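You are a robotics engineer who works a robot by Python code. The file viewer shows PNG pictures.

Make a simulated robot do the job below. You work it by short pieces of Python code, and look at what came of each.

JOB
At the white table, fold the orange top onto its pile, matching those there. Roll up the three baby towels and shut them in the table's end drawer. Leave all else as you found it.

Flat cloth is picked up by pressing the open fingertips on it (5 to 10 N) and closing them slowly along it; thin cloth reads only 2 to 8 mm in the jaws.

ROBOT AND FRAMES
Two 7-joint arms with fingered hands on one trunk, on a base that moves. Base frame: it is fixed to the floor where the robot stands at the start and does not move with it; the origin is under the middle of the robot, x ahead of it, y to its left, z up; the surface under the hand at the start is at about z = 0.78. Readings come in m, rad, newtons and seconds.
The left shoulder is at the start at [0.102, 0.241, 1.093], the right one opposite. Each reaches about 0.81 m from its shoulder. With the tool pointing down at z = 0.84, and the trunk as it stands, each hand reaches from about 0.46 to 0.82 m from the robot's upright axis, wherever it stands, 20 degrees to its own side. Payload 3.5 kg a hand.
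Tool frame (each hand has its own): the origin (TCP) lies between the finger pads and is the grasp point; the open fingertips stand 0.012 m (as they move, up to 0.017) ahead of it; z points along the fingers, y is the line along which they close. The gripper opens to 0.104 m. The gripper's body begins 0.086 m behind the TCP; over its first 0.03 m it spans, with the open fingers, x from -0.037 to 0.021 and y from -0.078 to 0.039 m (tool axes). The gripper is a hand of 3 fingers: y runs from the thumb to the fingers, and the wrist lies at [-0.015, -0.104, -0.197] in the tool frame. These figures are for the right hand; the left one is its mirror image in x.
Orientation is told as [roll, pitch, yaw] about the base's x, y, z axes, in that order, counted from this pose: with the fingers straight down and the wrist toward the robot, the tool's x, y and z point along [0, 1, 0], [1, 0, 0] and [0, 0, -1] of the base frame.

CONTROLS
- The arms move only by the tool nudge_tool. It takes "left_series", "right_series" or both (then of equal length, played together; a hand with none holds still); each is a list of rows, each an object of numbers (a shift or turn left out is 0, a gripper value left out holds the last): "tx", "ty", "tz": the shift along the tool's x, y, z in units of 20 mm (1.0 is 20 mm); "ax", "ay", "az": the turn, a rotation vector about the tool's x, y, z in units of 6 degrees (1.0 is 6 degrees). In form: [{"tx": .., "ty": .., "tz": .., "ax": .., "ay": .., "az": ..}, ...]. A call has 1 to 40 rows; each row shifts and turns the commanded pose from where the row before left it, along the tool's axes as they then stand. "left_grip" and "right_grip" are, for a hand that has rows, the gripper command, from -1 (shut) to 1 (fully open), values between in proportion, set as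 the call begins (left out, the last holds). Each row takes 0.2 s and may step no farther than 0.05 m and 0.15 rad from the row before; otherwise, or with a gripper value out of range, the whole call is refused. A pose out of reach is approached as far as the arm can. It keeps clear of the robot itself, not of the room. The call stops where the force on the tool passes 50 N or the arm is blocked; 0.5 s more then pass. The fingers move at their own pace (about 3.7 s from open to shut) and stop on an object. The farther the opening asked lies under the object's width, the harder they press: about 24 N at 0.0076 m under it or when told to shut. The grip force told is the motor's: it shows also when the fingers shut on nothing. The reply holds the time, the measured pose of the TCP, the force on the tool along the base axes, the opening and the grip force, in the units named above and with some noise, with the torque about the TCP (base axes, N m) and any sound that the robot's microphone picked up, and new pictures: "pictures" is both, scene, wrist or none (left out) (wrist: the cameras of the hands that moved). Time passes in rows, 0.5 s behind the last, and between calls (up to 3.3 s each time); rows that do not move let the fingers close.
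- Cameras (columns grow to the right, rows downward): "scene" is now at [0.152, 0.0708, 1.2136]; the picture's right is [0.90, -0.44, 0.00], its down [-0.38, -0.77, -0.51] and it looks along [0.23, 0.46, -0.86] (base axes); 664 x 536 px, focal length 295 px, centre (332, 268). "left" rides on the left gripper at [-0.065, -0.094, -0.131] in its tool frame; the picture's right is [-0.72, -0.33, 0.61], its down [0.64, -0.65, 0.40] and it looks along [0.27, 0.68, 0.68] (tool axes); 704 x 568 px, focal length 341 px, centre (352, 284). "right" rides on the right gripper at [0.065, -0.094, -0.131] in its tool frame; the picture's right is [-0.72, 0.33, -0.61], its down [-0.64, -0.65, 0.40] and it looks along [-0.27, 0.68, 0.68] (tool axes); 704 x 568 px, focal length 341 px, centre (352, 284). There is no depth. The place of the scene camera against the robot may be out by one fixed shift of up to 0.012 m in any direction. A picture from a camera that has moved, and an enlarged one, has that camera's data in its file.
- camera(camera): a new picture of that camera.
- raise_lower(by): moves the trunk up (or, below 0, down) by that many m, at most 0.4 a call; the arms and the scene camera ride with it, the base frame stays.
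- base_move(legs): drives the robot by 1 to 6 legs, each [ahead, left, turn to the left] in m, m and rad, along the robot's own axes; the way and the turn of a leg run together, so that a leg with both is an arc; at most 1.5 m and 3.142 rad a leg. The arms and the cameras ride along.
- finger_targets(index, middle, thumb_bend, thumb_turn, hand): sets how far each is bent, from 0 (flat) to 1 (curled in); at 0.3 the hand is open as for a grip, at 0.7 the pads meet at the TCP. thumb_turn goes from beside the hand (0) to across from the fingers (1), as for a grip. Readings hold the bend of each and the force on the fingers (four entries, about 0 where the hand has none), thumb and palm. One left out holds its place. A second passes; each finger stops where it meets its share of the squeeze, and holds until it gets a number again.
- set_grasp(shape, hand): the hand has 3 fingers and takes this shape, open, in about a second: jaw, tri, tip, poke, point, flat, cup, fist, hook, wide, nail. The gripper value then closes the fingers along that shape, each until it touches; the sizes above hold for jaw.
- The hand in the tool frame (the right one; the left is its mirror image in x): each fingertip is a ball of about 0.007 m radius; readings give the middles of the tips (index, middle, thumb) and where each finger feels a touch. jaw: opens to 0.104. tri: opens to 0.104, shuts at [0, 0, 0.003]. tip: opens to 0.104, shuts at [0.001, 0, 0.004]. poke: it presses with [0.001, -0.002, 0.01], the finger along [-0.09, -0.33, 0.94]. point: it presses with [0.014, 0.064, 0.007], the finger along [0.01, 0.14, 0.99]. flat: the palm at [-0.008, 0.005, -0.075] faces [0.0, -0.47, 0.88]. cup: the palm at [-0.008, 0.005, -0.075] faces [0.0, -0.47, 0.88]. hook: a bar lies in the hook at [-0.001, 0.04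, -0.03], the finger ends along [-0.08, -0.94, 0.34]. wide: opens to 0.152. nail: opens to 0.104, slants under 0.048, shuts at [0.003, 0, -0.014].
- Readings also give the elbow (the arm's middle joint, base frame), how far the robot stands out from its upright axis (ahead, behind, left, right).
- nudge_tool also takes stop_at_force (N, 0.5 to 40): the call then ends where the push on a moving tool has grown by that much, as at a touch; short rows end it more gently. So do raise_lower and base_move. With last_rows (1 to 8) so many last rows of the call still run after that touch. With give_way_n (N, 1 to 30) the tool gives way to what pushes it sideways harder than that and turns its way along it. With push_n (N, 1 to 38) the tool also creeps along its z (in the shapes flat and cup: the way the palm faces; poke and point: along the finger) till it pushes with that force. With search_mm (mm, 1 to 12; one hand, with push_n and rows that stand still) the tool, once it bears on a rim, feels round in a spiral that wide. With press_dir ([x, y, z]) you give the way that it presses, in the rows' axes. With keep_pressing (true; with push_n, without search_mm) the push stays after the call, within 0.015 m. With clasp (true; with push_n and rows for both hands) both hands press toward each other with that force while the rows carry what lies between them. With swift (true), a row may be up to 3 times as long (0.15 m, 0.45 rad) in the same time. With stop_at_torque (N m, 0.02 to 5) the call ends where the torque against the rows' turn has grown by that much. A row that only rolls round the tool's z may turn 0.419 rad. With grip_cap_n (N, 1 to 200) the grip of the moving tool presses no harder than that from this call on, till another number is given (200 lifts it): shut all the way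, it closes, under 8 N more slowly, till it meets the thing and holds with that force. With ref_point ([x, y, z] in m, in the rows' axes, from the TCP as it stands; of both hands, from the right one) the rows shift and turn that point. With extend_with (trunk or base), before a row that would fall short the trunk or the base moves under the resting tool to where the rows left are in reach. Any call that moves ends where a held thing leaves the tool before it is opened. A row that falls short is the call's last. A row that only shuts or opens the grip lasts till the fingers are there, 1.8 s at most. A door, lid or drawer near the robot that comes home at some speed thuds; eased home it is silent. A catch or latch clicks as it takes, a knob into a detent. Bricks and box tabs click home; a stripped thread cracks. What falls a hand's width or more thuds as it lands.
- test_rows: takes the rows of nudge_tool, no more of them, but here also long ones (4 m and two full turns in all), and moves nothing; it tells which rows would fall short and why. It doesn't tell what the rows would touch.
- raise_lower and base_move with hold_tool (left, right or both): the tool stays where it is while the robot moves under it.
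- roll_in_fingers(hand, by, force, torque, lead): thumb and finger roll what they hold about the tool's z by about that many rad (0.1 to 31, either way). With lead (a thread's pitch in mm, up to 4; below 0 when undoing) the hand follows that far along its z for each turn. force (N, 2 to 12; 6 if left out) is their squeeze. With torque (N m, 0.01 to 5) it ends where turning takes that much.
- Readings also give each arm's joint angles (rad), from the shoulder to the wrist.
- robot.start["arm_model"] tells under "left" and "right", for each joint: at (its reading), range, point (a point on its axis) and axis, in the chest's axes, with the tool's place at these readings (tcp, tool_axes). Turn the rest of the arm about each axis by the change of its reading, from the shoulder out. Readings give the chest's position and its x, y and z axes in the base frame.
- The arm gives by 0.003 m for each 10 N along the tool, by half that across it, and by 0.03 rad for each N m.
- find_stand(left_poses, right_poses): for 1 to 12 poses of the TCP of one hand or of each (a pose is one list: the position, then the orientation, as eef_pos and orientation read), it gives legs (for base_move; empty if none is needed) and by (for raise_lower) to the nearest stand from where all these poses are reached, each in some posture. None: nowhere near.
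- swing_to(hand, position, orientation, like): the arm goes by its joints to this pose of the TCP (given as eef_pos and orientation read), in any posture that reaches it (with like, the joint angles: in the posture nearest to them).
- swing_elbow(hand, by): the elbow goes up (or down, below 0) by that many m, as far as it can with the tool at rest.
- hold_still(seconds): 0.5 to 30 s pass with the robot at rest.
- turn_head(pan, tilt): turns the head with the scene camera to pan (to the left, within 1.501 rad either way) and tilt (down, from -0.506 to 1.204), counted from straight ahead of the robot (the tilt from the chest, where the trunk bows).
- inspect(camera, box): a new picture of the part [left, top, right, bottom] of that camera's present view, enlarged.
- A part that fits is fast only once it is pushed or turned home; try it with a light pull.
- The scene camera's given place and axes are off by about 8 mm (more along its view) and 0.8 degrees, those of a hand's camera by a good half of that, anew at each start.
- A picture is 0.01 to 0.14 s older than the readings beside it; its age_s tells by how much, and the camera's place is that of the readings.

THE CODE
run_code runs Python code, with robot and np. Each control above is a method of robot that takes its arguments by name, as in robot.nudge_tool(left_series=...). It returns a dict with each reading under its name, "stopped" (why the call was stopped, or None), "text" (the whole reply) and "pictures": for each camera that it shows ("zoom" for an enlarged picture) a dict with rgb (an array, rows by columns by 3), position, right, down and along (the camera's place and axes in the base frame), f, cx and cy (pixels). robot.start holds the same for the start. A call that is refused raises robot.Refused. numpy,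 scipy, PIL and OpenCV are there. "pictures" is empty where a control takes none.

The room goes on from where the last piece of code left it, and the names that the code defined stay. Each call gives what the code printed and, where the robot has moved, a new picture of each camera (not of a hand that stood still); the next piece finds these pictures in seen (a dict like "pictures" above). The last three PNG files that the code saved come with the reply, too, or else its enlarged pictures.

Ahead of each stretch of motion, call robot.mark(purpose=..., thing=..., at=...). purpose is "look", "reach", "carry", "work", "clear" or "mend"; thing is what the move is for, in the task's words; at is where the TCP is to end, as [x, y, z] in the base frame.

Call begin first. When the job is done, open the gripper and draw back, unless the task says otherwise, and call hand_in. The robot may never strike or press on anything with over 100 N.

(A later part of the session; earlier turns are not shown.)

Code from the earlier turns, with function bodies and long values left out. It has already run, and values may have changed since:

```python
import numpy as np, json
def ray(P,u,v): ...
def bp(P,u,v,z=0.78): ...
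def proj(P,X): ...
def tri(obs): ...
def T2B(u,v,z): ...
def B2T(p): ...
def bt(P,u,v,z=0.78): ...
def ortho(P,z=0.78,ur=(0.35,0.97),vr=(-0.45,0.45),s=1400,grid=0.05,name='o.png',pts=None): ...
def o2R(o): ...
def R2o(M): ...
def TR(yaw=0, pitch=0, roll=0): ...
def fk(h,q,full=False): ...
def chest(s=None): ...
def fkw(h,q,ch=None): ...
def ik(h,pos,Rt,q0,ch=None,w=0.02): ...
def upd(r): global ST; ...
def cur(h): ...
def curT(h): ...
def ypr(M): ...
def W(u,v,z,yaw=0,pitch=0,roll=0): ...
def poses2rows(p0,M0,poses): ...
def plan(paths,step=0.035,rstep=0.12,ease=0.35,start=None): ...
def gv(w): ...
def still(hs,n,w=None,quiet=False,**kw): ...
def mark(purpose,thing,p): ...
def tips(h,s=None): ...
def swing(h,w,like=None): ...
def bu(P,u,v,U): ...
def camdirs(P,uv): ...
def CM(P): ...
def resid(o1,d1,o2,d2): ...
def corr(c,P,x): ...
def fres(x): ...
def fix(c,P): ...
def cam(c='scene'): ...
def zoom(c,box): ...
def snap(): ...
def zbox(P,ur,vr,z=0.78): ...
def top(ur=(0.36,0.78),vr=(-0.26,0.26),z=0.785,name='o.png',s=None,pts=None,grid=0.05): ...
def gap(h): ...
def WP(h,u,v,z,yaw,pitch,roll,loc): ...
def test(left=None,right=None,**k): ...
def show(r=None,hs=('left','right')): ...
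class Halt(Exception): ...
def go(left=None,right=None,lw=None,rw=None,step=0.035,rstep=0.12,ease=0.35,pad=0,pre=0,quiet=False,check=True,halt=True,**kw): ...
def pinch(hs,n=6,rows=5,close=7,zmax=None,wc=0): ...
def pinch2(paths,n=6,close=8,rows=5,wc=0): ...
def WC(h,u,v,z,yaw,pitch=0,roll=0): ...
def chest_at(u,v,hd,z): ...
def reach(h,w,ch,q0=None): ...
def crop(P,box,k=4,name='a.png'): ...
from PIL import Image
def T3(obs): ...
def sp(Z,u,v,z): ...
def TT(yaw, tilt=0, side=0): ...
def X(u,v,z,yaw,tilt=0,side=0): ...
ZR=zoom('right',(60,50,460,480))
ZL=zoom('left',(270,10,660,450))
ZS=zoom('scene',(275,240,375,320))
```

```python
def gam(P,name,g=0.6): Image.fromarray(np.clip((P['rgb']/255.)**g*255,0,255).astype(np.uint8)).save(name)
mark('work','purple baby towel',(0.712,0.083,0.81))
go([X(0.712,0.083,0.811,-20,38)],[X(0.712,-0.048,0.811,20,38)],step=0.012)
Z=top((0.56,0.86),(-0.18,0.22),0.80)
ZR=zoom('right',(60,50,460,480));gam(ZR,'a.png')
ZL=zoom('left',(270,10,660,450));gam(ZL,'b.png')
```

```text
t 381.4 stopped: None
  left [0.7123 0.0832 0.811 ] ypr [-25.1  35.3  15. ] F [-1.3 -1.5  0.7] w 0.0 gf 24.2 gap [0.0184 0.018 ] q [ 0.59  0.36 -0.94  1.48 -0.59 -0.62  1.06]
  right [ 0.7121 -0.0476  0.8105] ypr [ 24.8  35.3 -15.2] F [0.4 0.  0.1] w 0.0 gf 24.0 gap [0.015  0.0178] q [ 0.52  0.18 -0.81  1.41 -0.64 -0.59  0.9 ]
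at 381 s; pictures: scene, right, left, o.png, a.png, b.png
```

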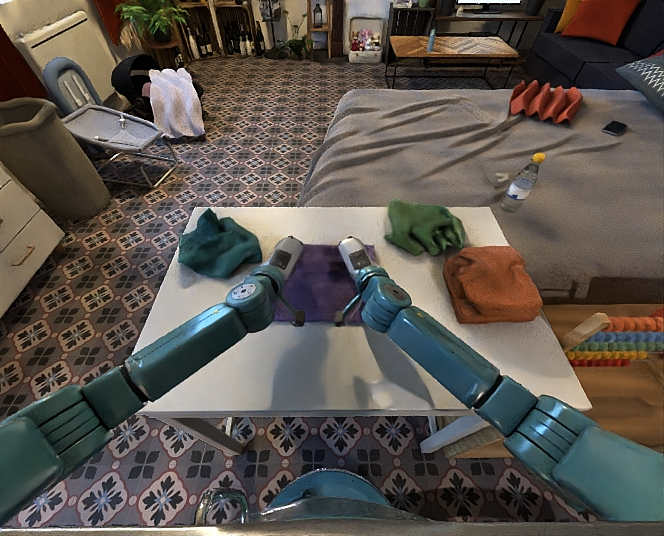

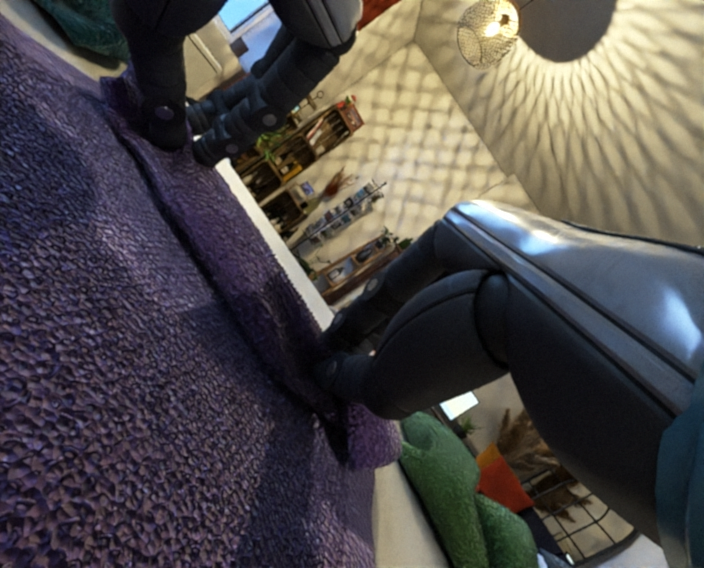

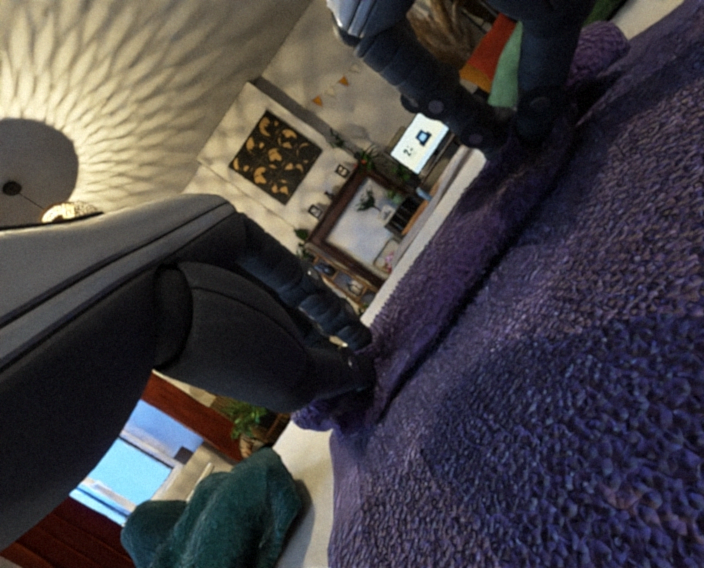

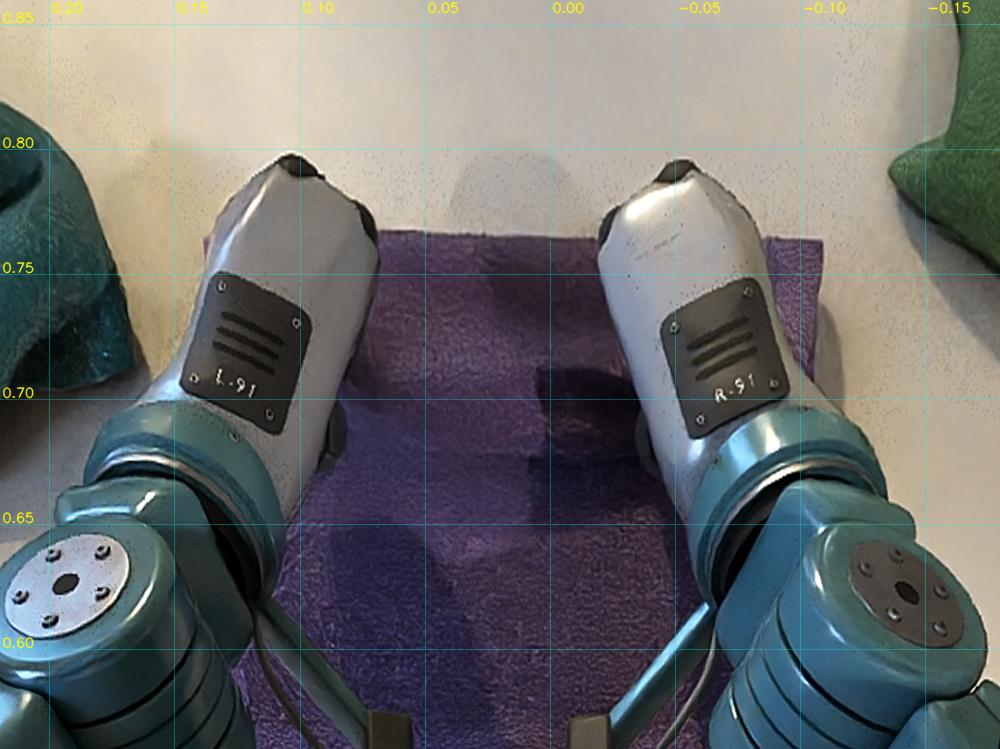

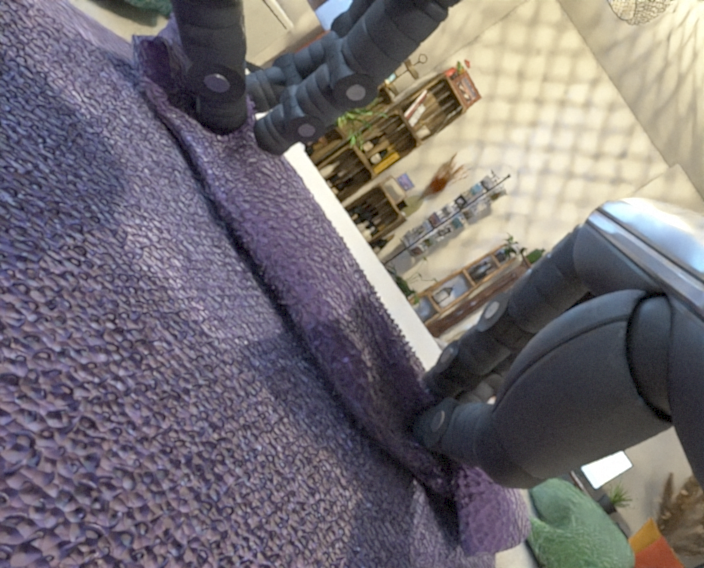

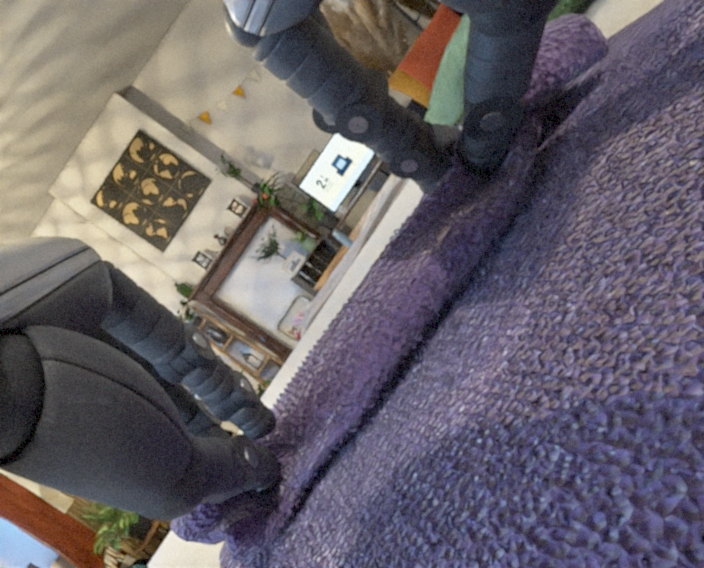

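```python
Z=top((0.45,0.80),(-0.18,0.22),0.787)
for u in (0.44,0.47,0.50):
  for tl in (-20,-10,0,10):
    L=[X(0.6,0.082,0.95,-20,0),X(u+0.03,0.082,1.115,-20,tl),X(u,0.082,1.10,-20,tl),X(u+0.12,0.082,0.97,-20,tl+10),X(u+0.27,0.082,0.84,-20,35)]
    Rr=[X(0.6,-0.048,0.95,20,0),X(u+0.03,-0.048,1.115,20,tl),X(u,-0.048,1.10,20,tl),X(u+0.12,-0.048,0.97,20,tl+10),X(u+0.27,-0.048,0.84,20,35)]
    import io,contextlib
    with contextlib.redirect_stdout(io.StringIO()) as f: ok=test(L,Rr)
    print(u,tl,ok,f.getvalue()[:170].strip())
```

```text
0.44 -20 True 27 rows: every row is in reach
0.44 -10 True 26 rows: every row is in reach
0.44 0 False 26 rows: left hand would fall short: row 14, 15 (row 14: joint 4 at its end (1 is at the shoulder); short by 0.013 m and 0.0 rad; another posture of the arm reaches the l
0.44 10 False 26 rows: left hand would fall short: row 13, 14, 15 (row 13: joint 4 at its end (1 is at the shoulder); short by 0.019 m and 0.017 rad; another posture of the arm reaches
0.47 -20 True 27 rows: every row is in reach
0.47 -10 True 26 rows: every row is in reach
0.47 0 True 26 rows: every row is in reach
0.47 10 False 26 rows: left hand would fall short: row 14 (row 14: joint 4 at its end (1 is at the shoulder); short by 0.027 m and 0.017 rad; another posture of the arm reaches the las
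0.5 -20 True 26 rows: every row is in reach
0.5 -10 True 25 rows: every row is in reach
0.5 0 True 25 rows: every row is in reach
0.5 10 True 25 rows: every row is in reach
at 381 s; pictures: scene, o.png
```

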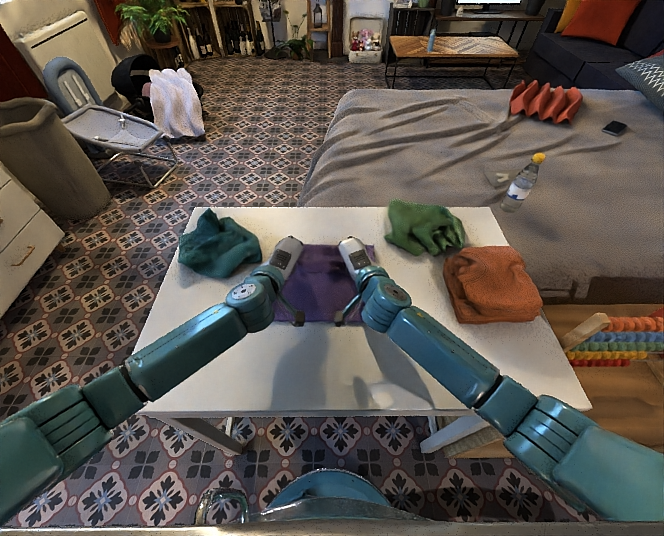

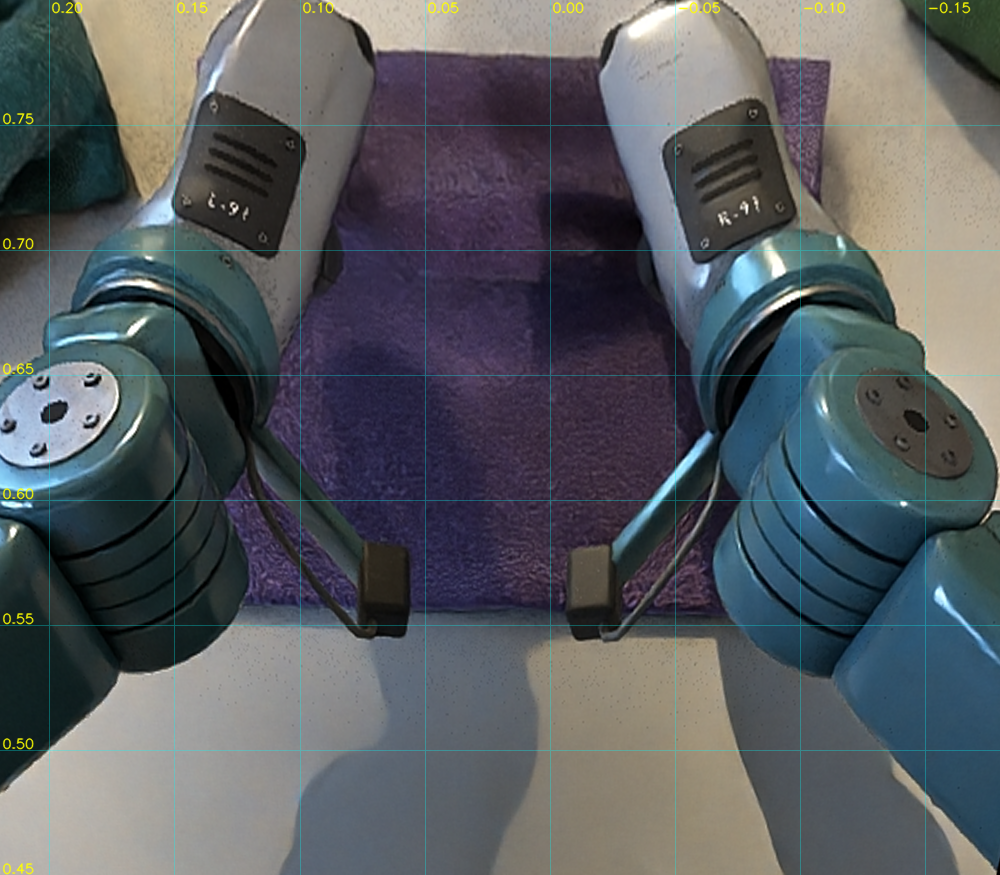

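```python
mark('clear','purple baby towel',(0.70,0.085,0.83))
still(['left','right'],4,w=0.033,quiet=True)
mark('mend','purple baby towel',(0.59,0.092,0.82))
go([X(0.69,0.085,0.83,-20,35),X(0.64,0.09,0.845,-17,18),X(0.59,0.092,0.822,-14,0)],[X(0.69,-0.05,0.83,20,35),X(0.64,-0.056,0.845,17,18),X(0.59,-0.058,0.822,14,0)],step=0.025,halt=False)
Z=top((0.50,0.82),(-0.18,0.22),0.787)
```

```text
t 385.4 stopped: None
  left [0.59   0.0921 0.821 ] ypr [-13.6  -0.    0.2] F [-0.2 -1.   0.6] w 0.033 gf 0.0 gap [0.0482 0.0487] q [ 0.69  0.48 -0.96  1.89  0.28 -1.34  0.79]
  right [ 0.5896 -0.0594  0.8204] ypr [14.1 -0.2  0.2] F [ 0.7 -0.2 -0.2] w 0.0337 gf 0.1 gap [0.0477 0.0478] q [ 0.58  0.29 -0.83  1.84  0.16 -1.4   0.65]
at 385 s; pictures: scene, right, left, o.png
```

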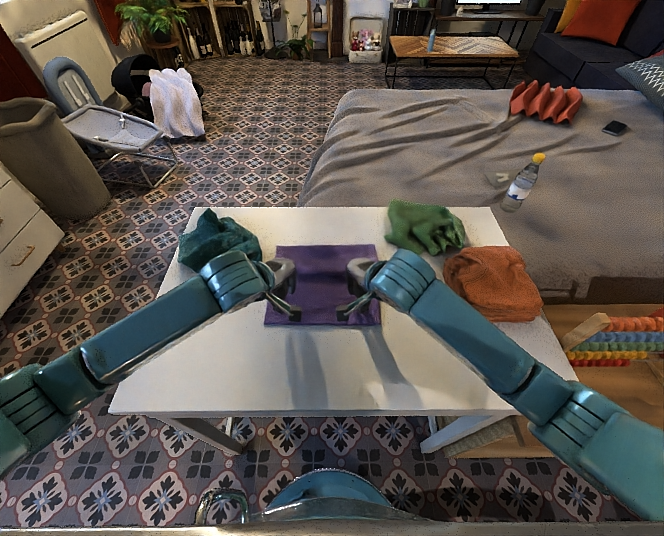

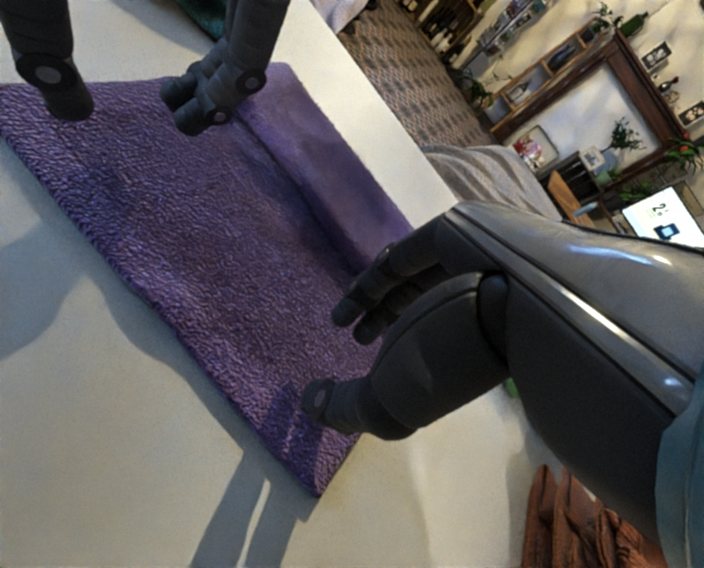

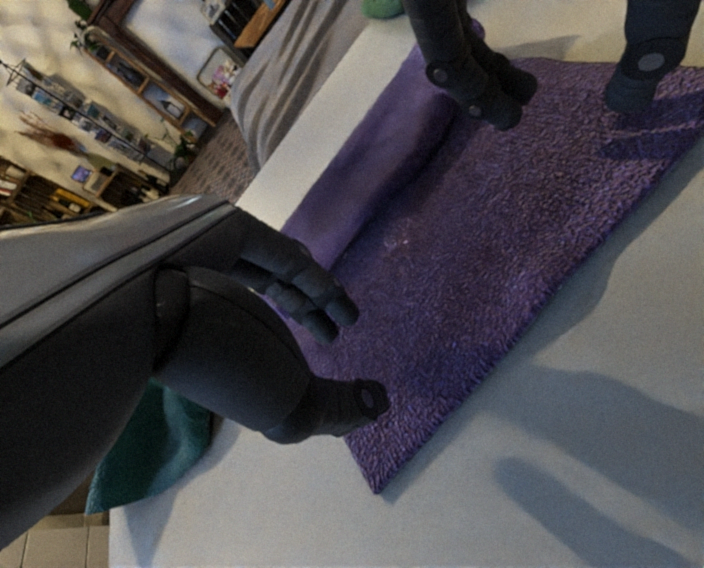

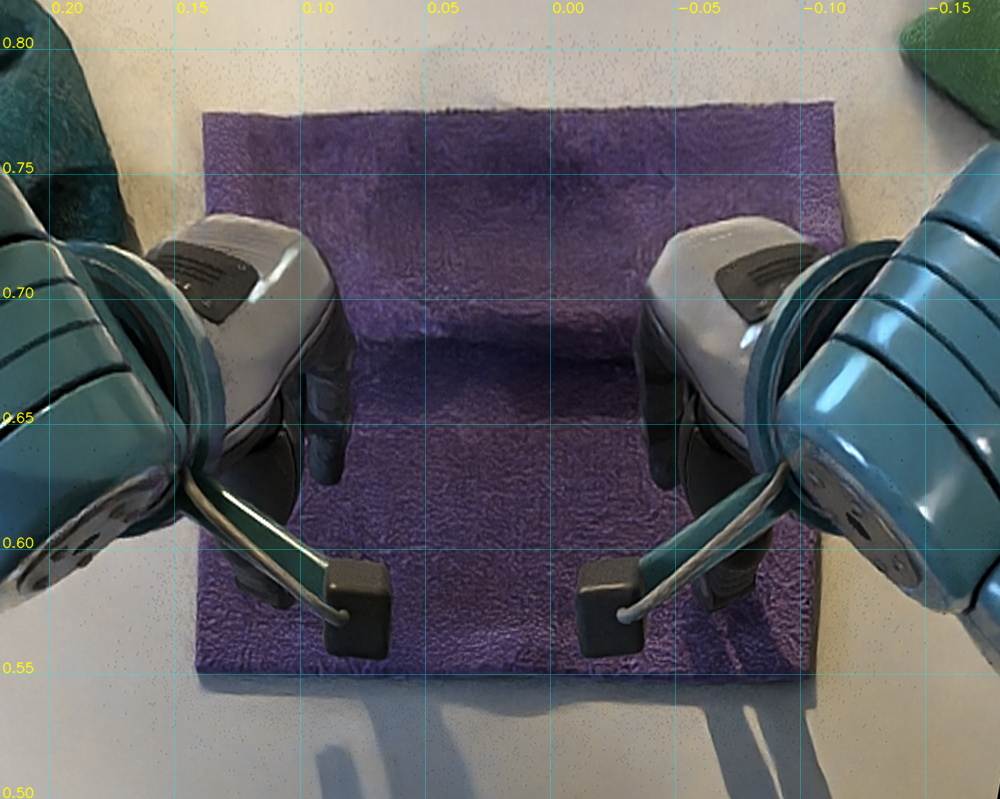

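```python
mark('mend','purple baby towel',(0.583,0.092,0.794))
go([X(0.584,0.092,0.81,-14,0),X(0.583,0.092,0.798,-14,0)],[X(0.581,-0.058,0.81,14,0),X(0.580,-0.058,0.798,14,0)],step=0.015,quiet=True)
pinch2({'left':(0,0),'right':(0,0)},n=5,close=6,rows=4)
Z=top((0.50,0.82),(-0.18,0.22),0.787)
```

```text
t 391.0 stopped: None
  left [0.5825 0.0914 0.7947] ypr [-14.2   0.3  -0.4] F [-1.5 -1.2  5.6] w 0.0 gf 23.9 gap [0.0144 0.0164] q [ 0.63  0.48 -0.98  1.86  0.24 -1.25  0.8 ]
  right [ 0.5798 -0.0575  0.795 ] ypr [14.1 -0.   0.2] F [-0.   0.1  5.4] w 0.0 gf 23.5 gap [0.015  0.0171] q [ 0.53  0.29 -0.84  1.81  0.12 -1.33  0.66]
  z pressed [0.794  0.7941] f [4.8 5.9]
at 391 s; pictures: scene, right, left, o.png
```

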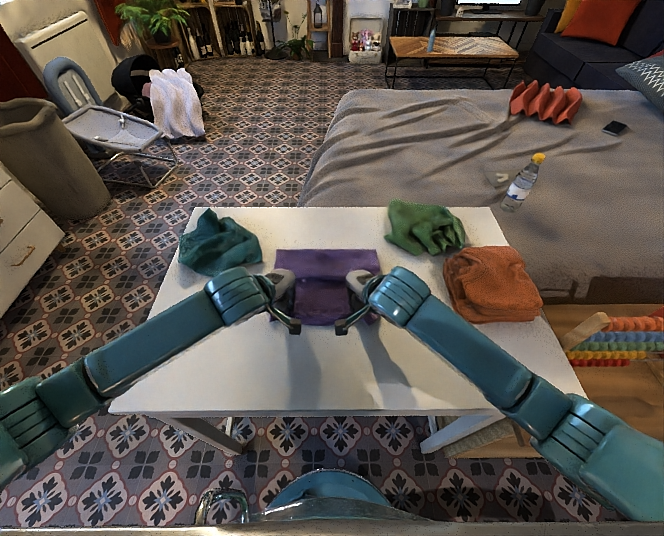

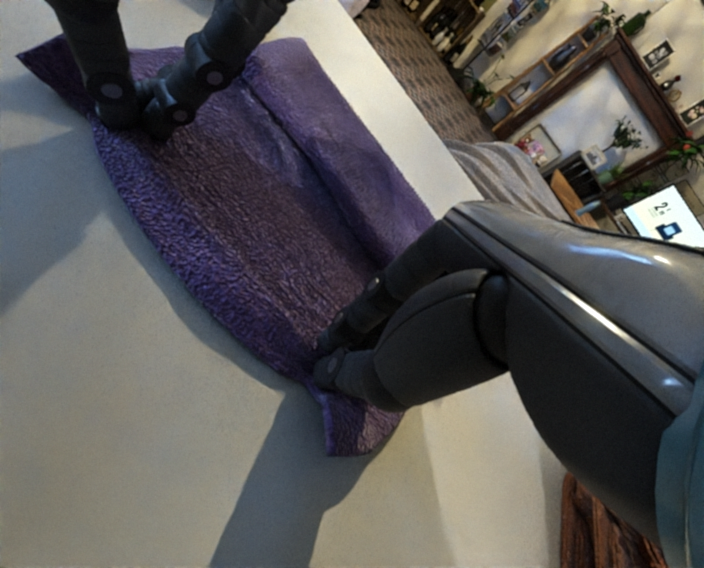

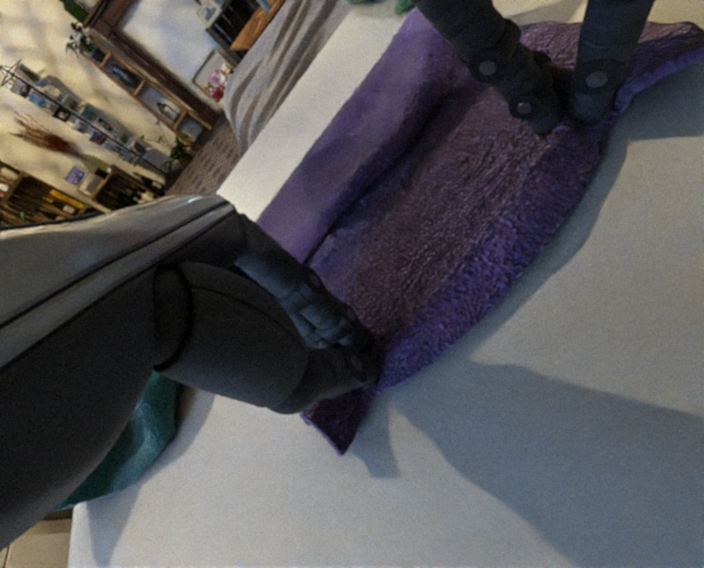

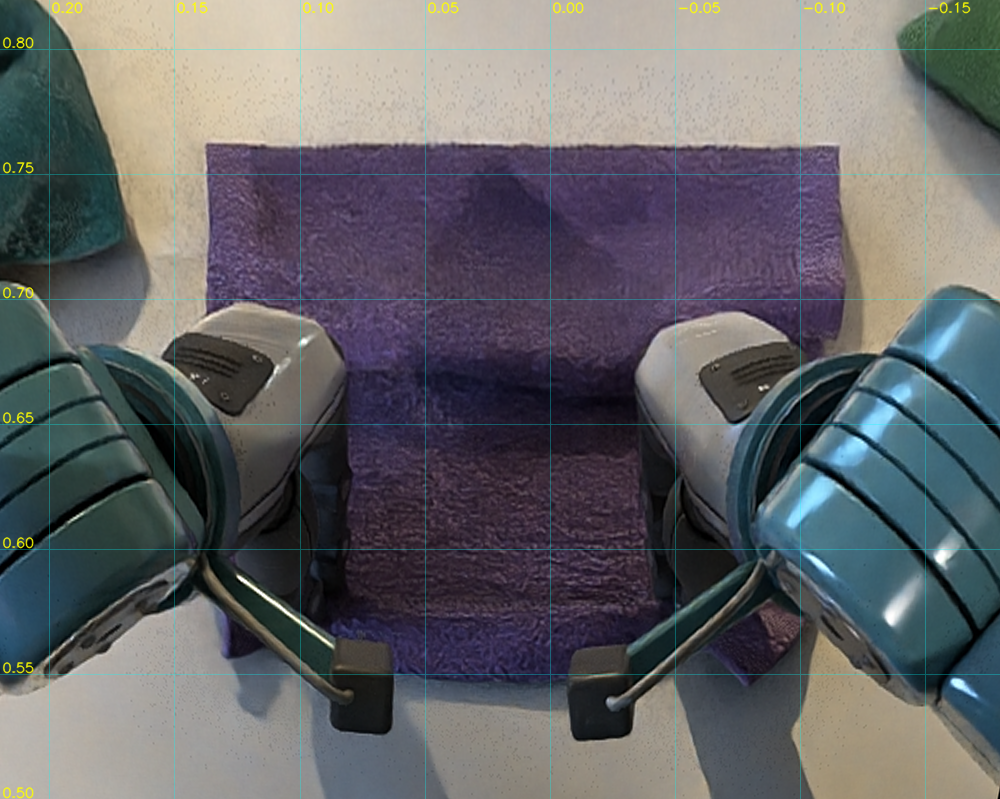

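```python
mark('work','purple baby towel',(0.46,0.092,1.13))
go([X(0.585,0.092,0.86,-14,0),X(0.58,0.092,1.05,-14,-4),X(0.53,0.092,1.14,-14,-8),X(0.455,0.092,1.135,-14,-12)],[X(0.583,-0.058,0.86,14,0),X(0.58,-0.058,1.05,14,-4),X(0.53,-0.058,1.14,14,-8),X(0.455,-0.058,1.135,14,-12)],step=0.028)
```

```text
t 395.1 stopped: None
  left [0.4566 0.0911 1.1327] ypr [-14.2 -12.   -2.5] F [-0.3 -0.7  0.1] w 0.0 gf 23.4 gap [0.0137 0.0162] q [ 1.88  0.63 -1.18  2.29  1.58 -1.74  1.43]
  right [ 0.4551 -0.0567  1.131 ] ypr [ 14.  -11.6   2.5] F [ 0.6  0.1 -0.6] w 0.0 gf 23.5 gap [0.015  0.0171] q [ 1.76  0.44 -1.08  2.24  1.48 -1.89  1.5 ]
at 395 s; pictures: scene, right, left
```

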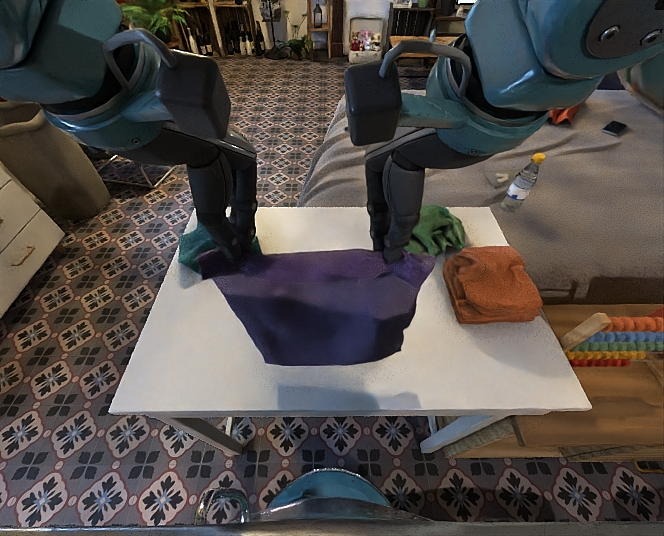

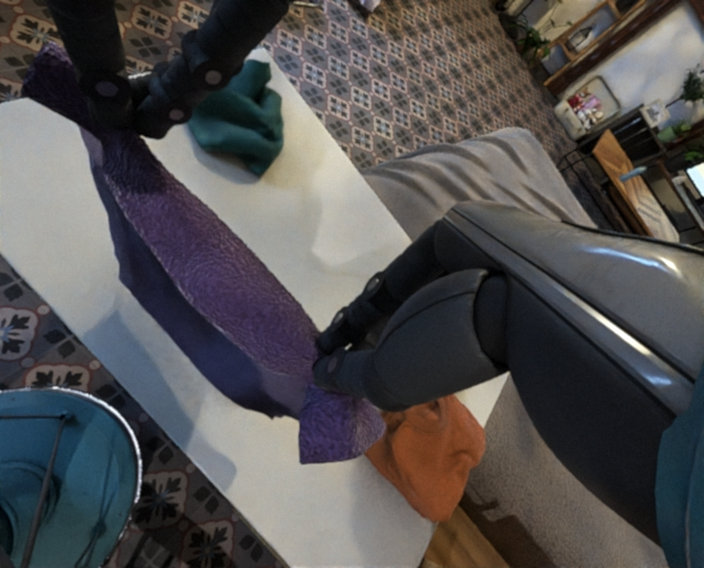

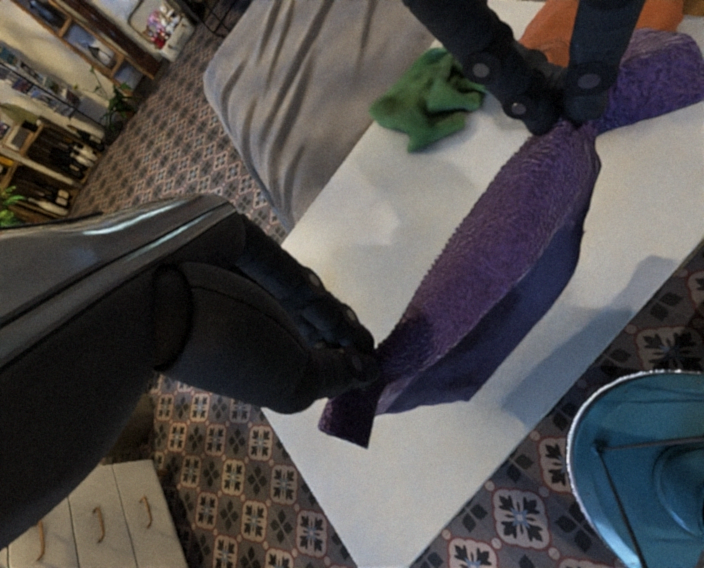

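```python
PS=cam('scene');PR=cam('right');PL=cam('left')
Z=zoom('scene',(190,210,450,420));gam(Z,'a.png')
c1=T3([(PS,266,363),(PR,120,280)])
c2=T3([(PS,401,350),(PL,580,255)])
print(PS['position'],B2T(PS['position']))
```

```text
[0.4485 0.1148 0.8402] [array([-0.1, -0. ]), array([0. , 0.2])]
[ 0.4678 -0.1136  0.8327] [array([-6.4,  3.2]), array([  3.3, -10.9])]
[0.23226227 0.11099087 1.34618563] [0.25737866 0.00457831 1.34618563]
at 399 s; pictures: a.png
```

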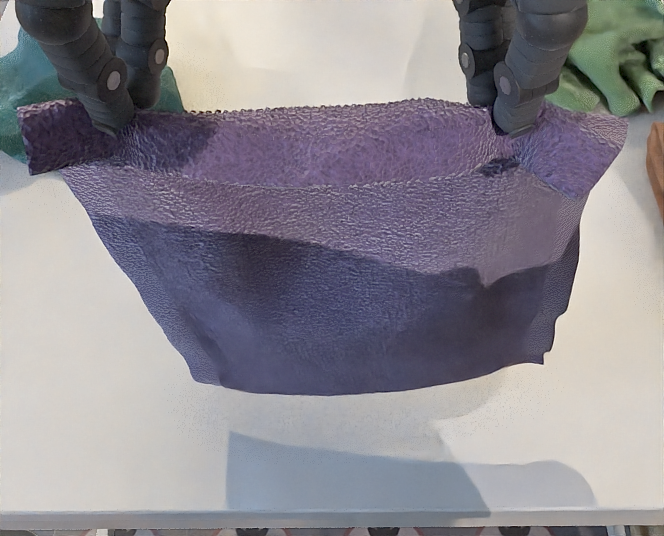

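```python
def both(pts,vl=0.092,vr=-0.058,yaw=14):
    return [X(u,vl,z,-yaw,t) for u,z,t in pts],[X(u,vr,z,yaw,t) for u,z,t in pts]
L,Rr=both([(0.46,1.105,-12),(0.49,1.068,-10),(0.60,0.96,5),(0.70,0.865,22),(0.735,0.83,34)])
mark('work','purple baby towel',(0.735,0.092,0.83))
go(L,Rr,step=0.022)
Z=top((0.42,0.82),(-0.20,0.24),0.79)
```

```text
t 403.2 stopped: None
  left [0.7339 0.09   0.8306] ypr [-16.7  32.7   9.2] F [-1.2 -1.1  0.3] w 0.0 gf 24.0 gap [0.0147 0.0163] q [ 1.11  0.47 -1.62  1.47 -0.34 -0.89  1.61]
  right [ 0.7334 -0.0555  0.8296] ypr [16.9 32.5 -9.1] F [ 0.5 -0.1 -0.2] w 0.0 gf 24.1 gap [0.0145 0.015 ] q [ 1.13  0.36 -1.66  1.4  -0.31 -0.93  1.61]
at 403 s; pictures: scene, right, left, o.png
```

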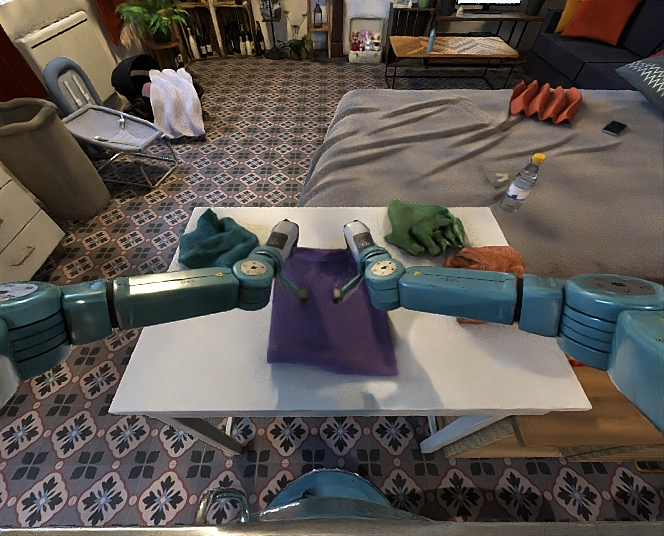

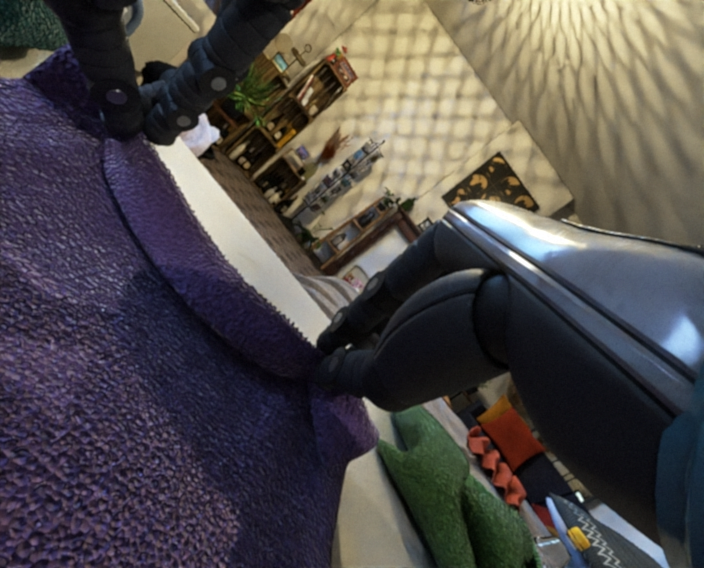

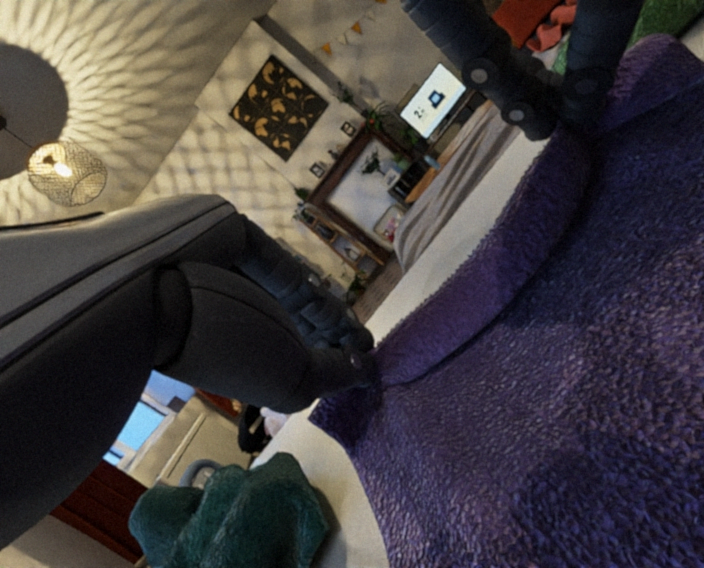

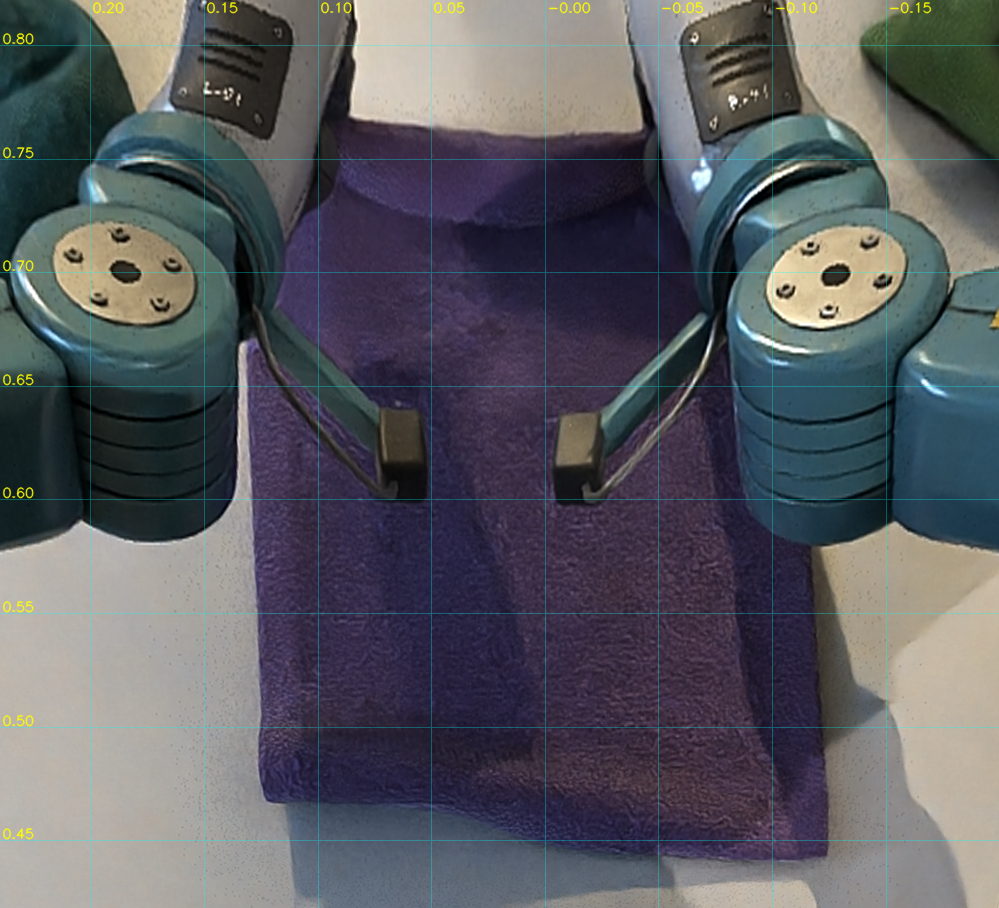

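```python
Z=zoom('scene',(255,310,410,410));gam(Z,'a.png')
```

```text
at 403 s; pictures: a.png
```

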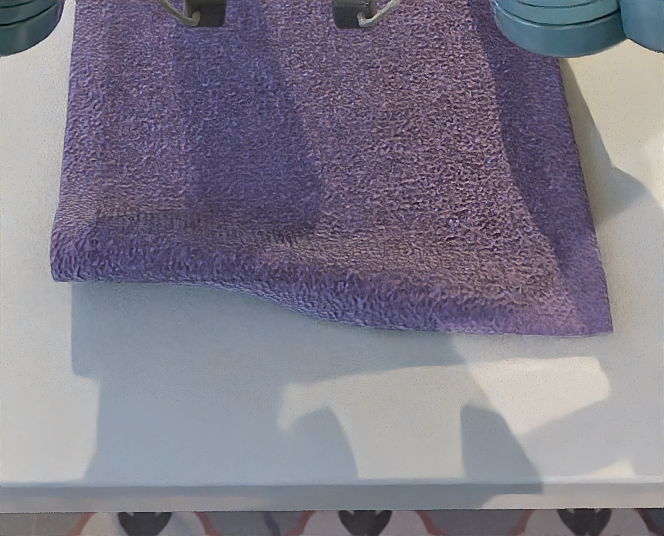

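```python
L,Rr=both([(0.785,0.832,34)],vl=0.091,vr=-0.056)
mark('work','purple baby towel',(0.785,0.091,0.832))
go(L,Rr,step=0.02)
Z=top((0.44,0.86),(-0.20,0.24),0.79)
```

```text
t 404.5 stopped: None
  left [0.7853 0.0908 0.8326] ypr [-16.8  33.    9.3] F [-1.4 -1.1  0.7] w 0.0 gf 24.0 gap [0.0147 0.0163] q [ 1.15  0.37 -1.59  1.21 -0.32 -0.73  1.61]
  right [ 0.7853 -0.0565  0.8321] ypr [16.9 32.9 -9.2] F [-0.2 -0.5  0. ] w 0.0 gf 23.8 gap [0.0145 0.015 ] q [ 1.18  0.26 -1.65  1.14 -0.29 -0.76  1.63]
at 404 s; pictures: scene, right, left, o.png
```

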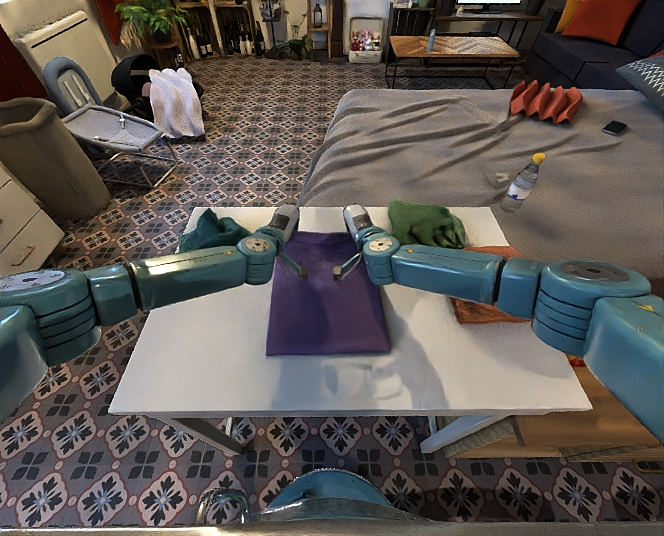

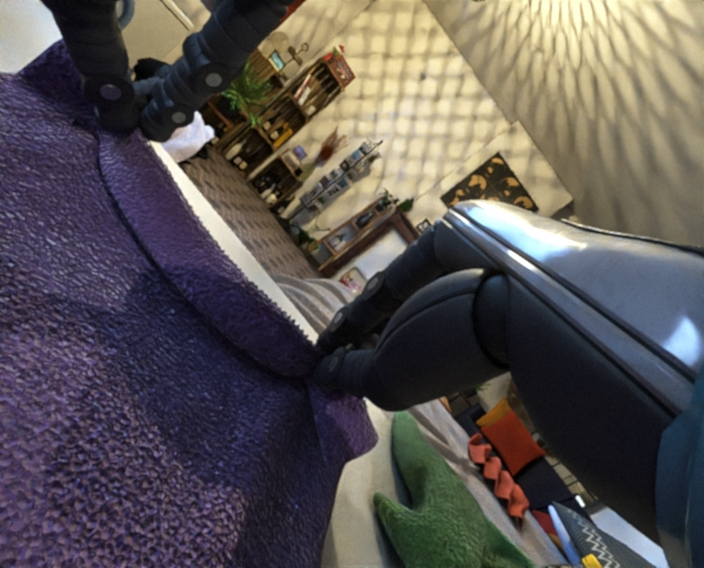

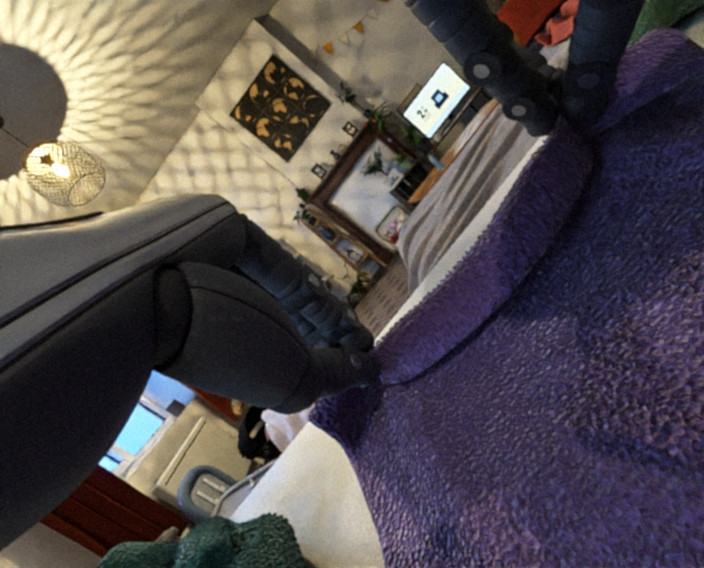

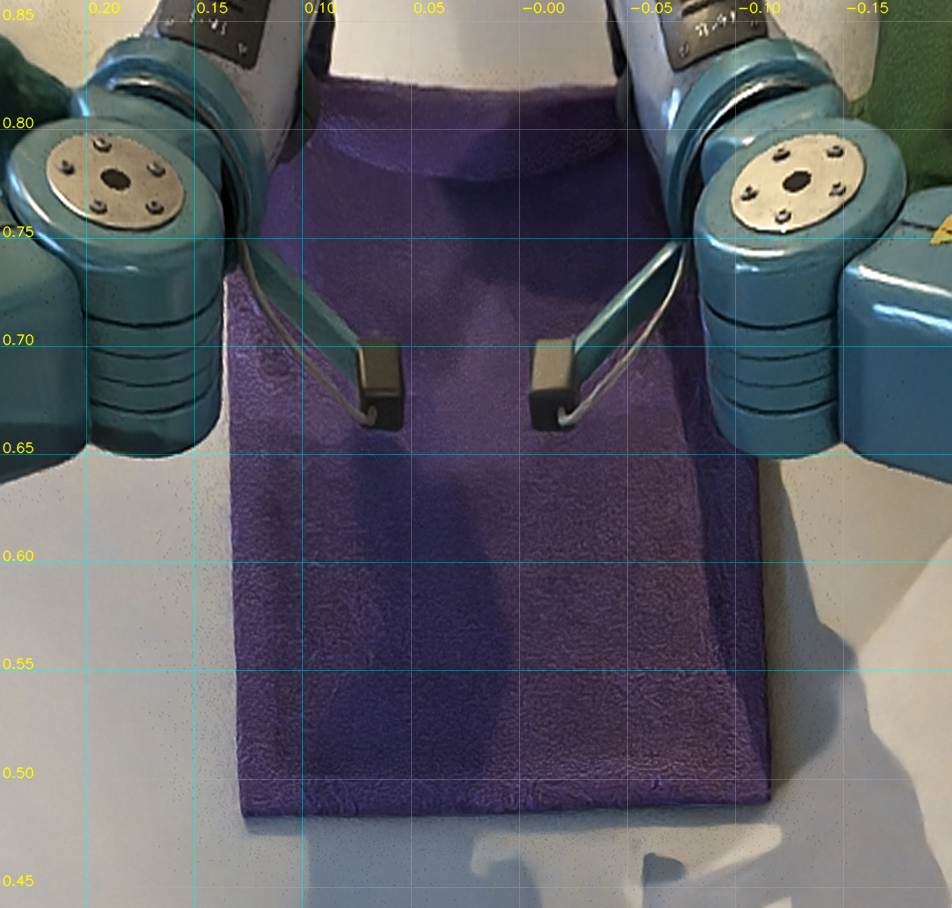

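```python
L,Rr=both([(0.778,0.824,38),(0.76,0.819,40),(0.742,0.814,40),(0.728,0.808,40)],vl=0.091,vr=-0.056)
mark('work','purple baby towel',(0.728,0.091,0.808))
go(L,Rr,step=0.01)
Z=top((0.60,0.86),(-0.16,0.19),0.80)
ZR=zoom('right',(20,30,460,500));gam(ZR,'a.png')
ZL=zoom('left',(270,10,704,450));gam(ZL,'b.png')
```

```text
t 406.5 stopped: None
  left [0.7283 0.0915 0.8073] ypr [-17.9  38.4  11.4] F [-0.6 -1.6  0.2] w 0.0 gf 23.8 gap [0.0147 0.0163] q [ 1.    0.44 -1.6   1.39 -0.61 -0.9   1.74]
  right [ 0.7282 -0.0561  0.808 ] ypr [ 17.9  38.8 -11.5] F [ 0.7  0.  -0.1] w 0.0 gf 24.3 gap [0.0145 0.015 ] q [ 1.05  0.33 -1.68  1.32 -0.56 -0.96  1.76]
at 406 s; pictures: scene, right, left, o.png, a.png, b.png
```

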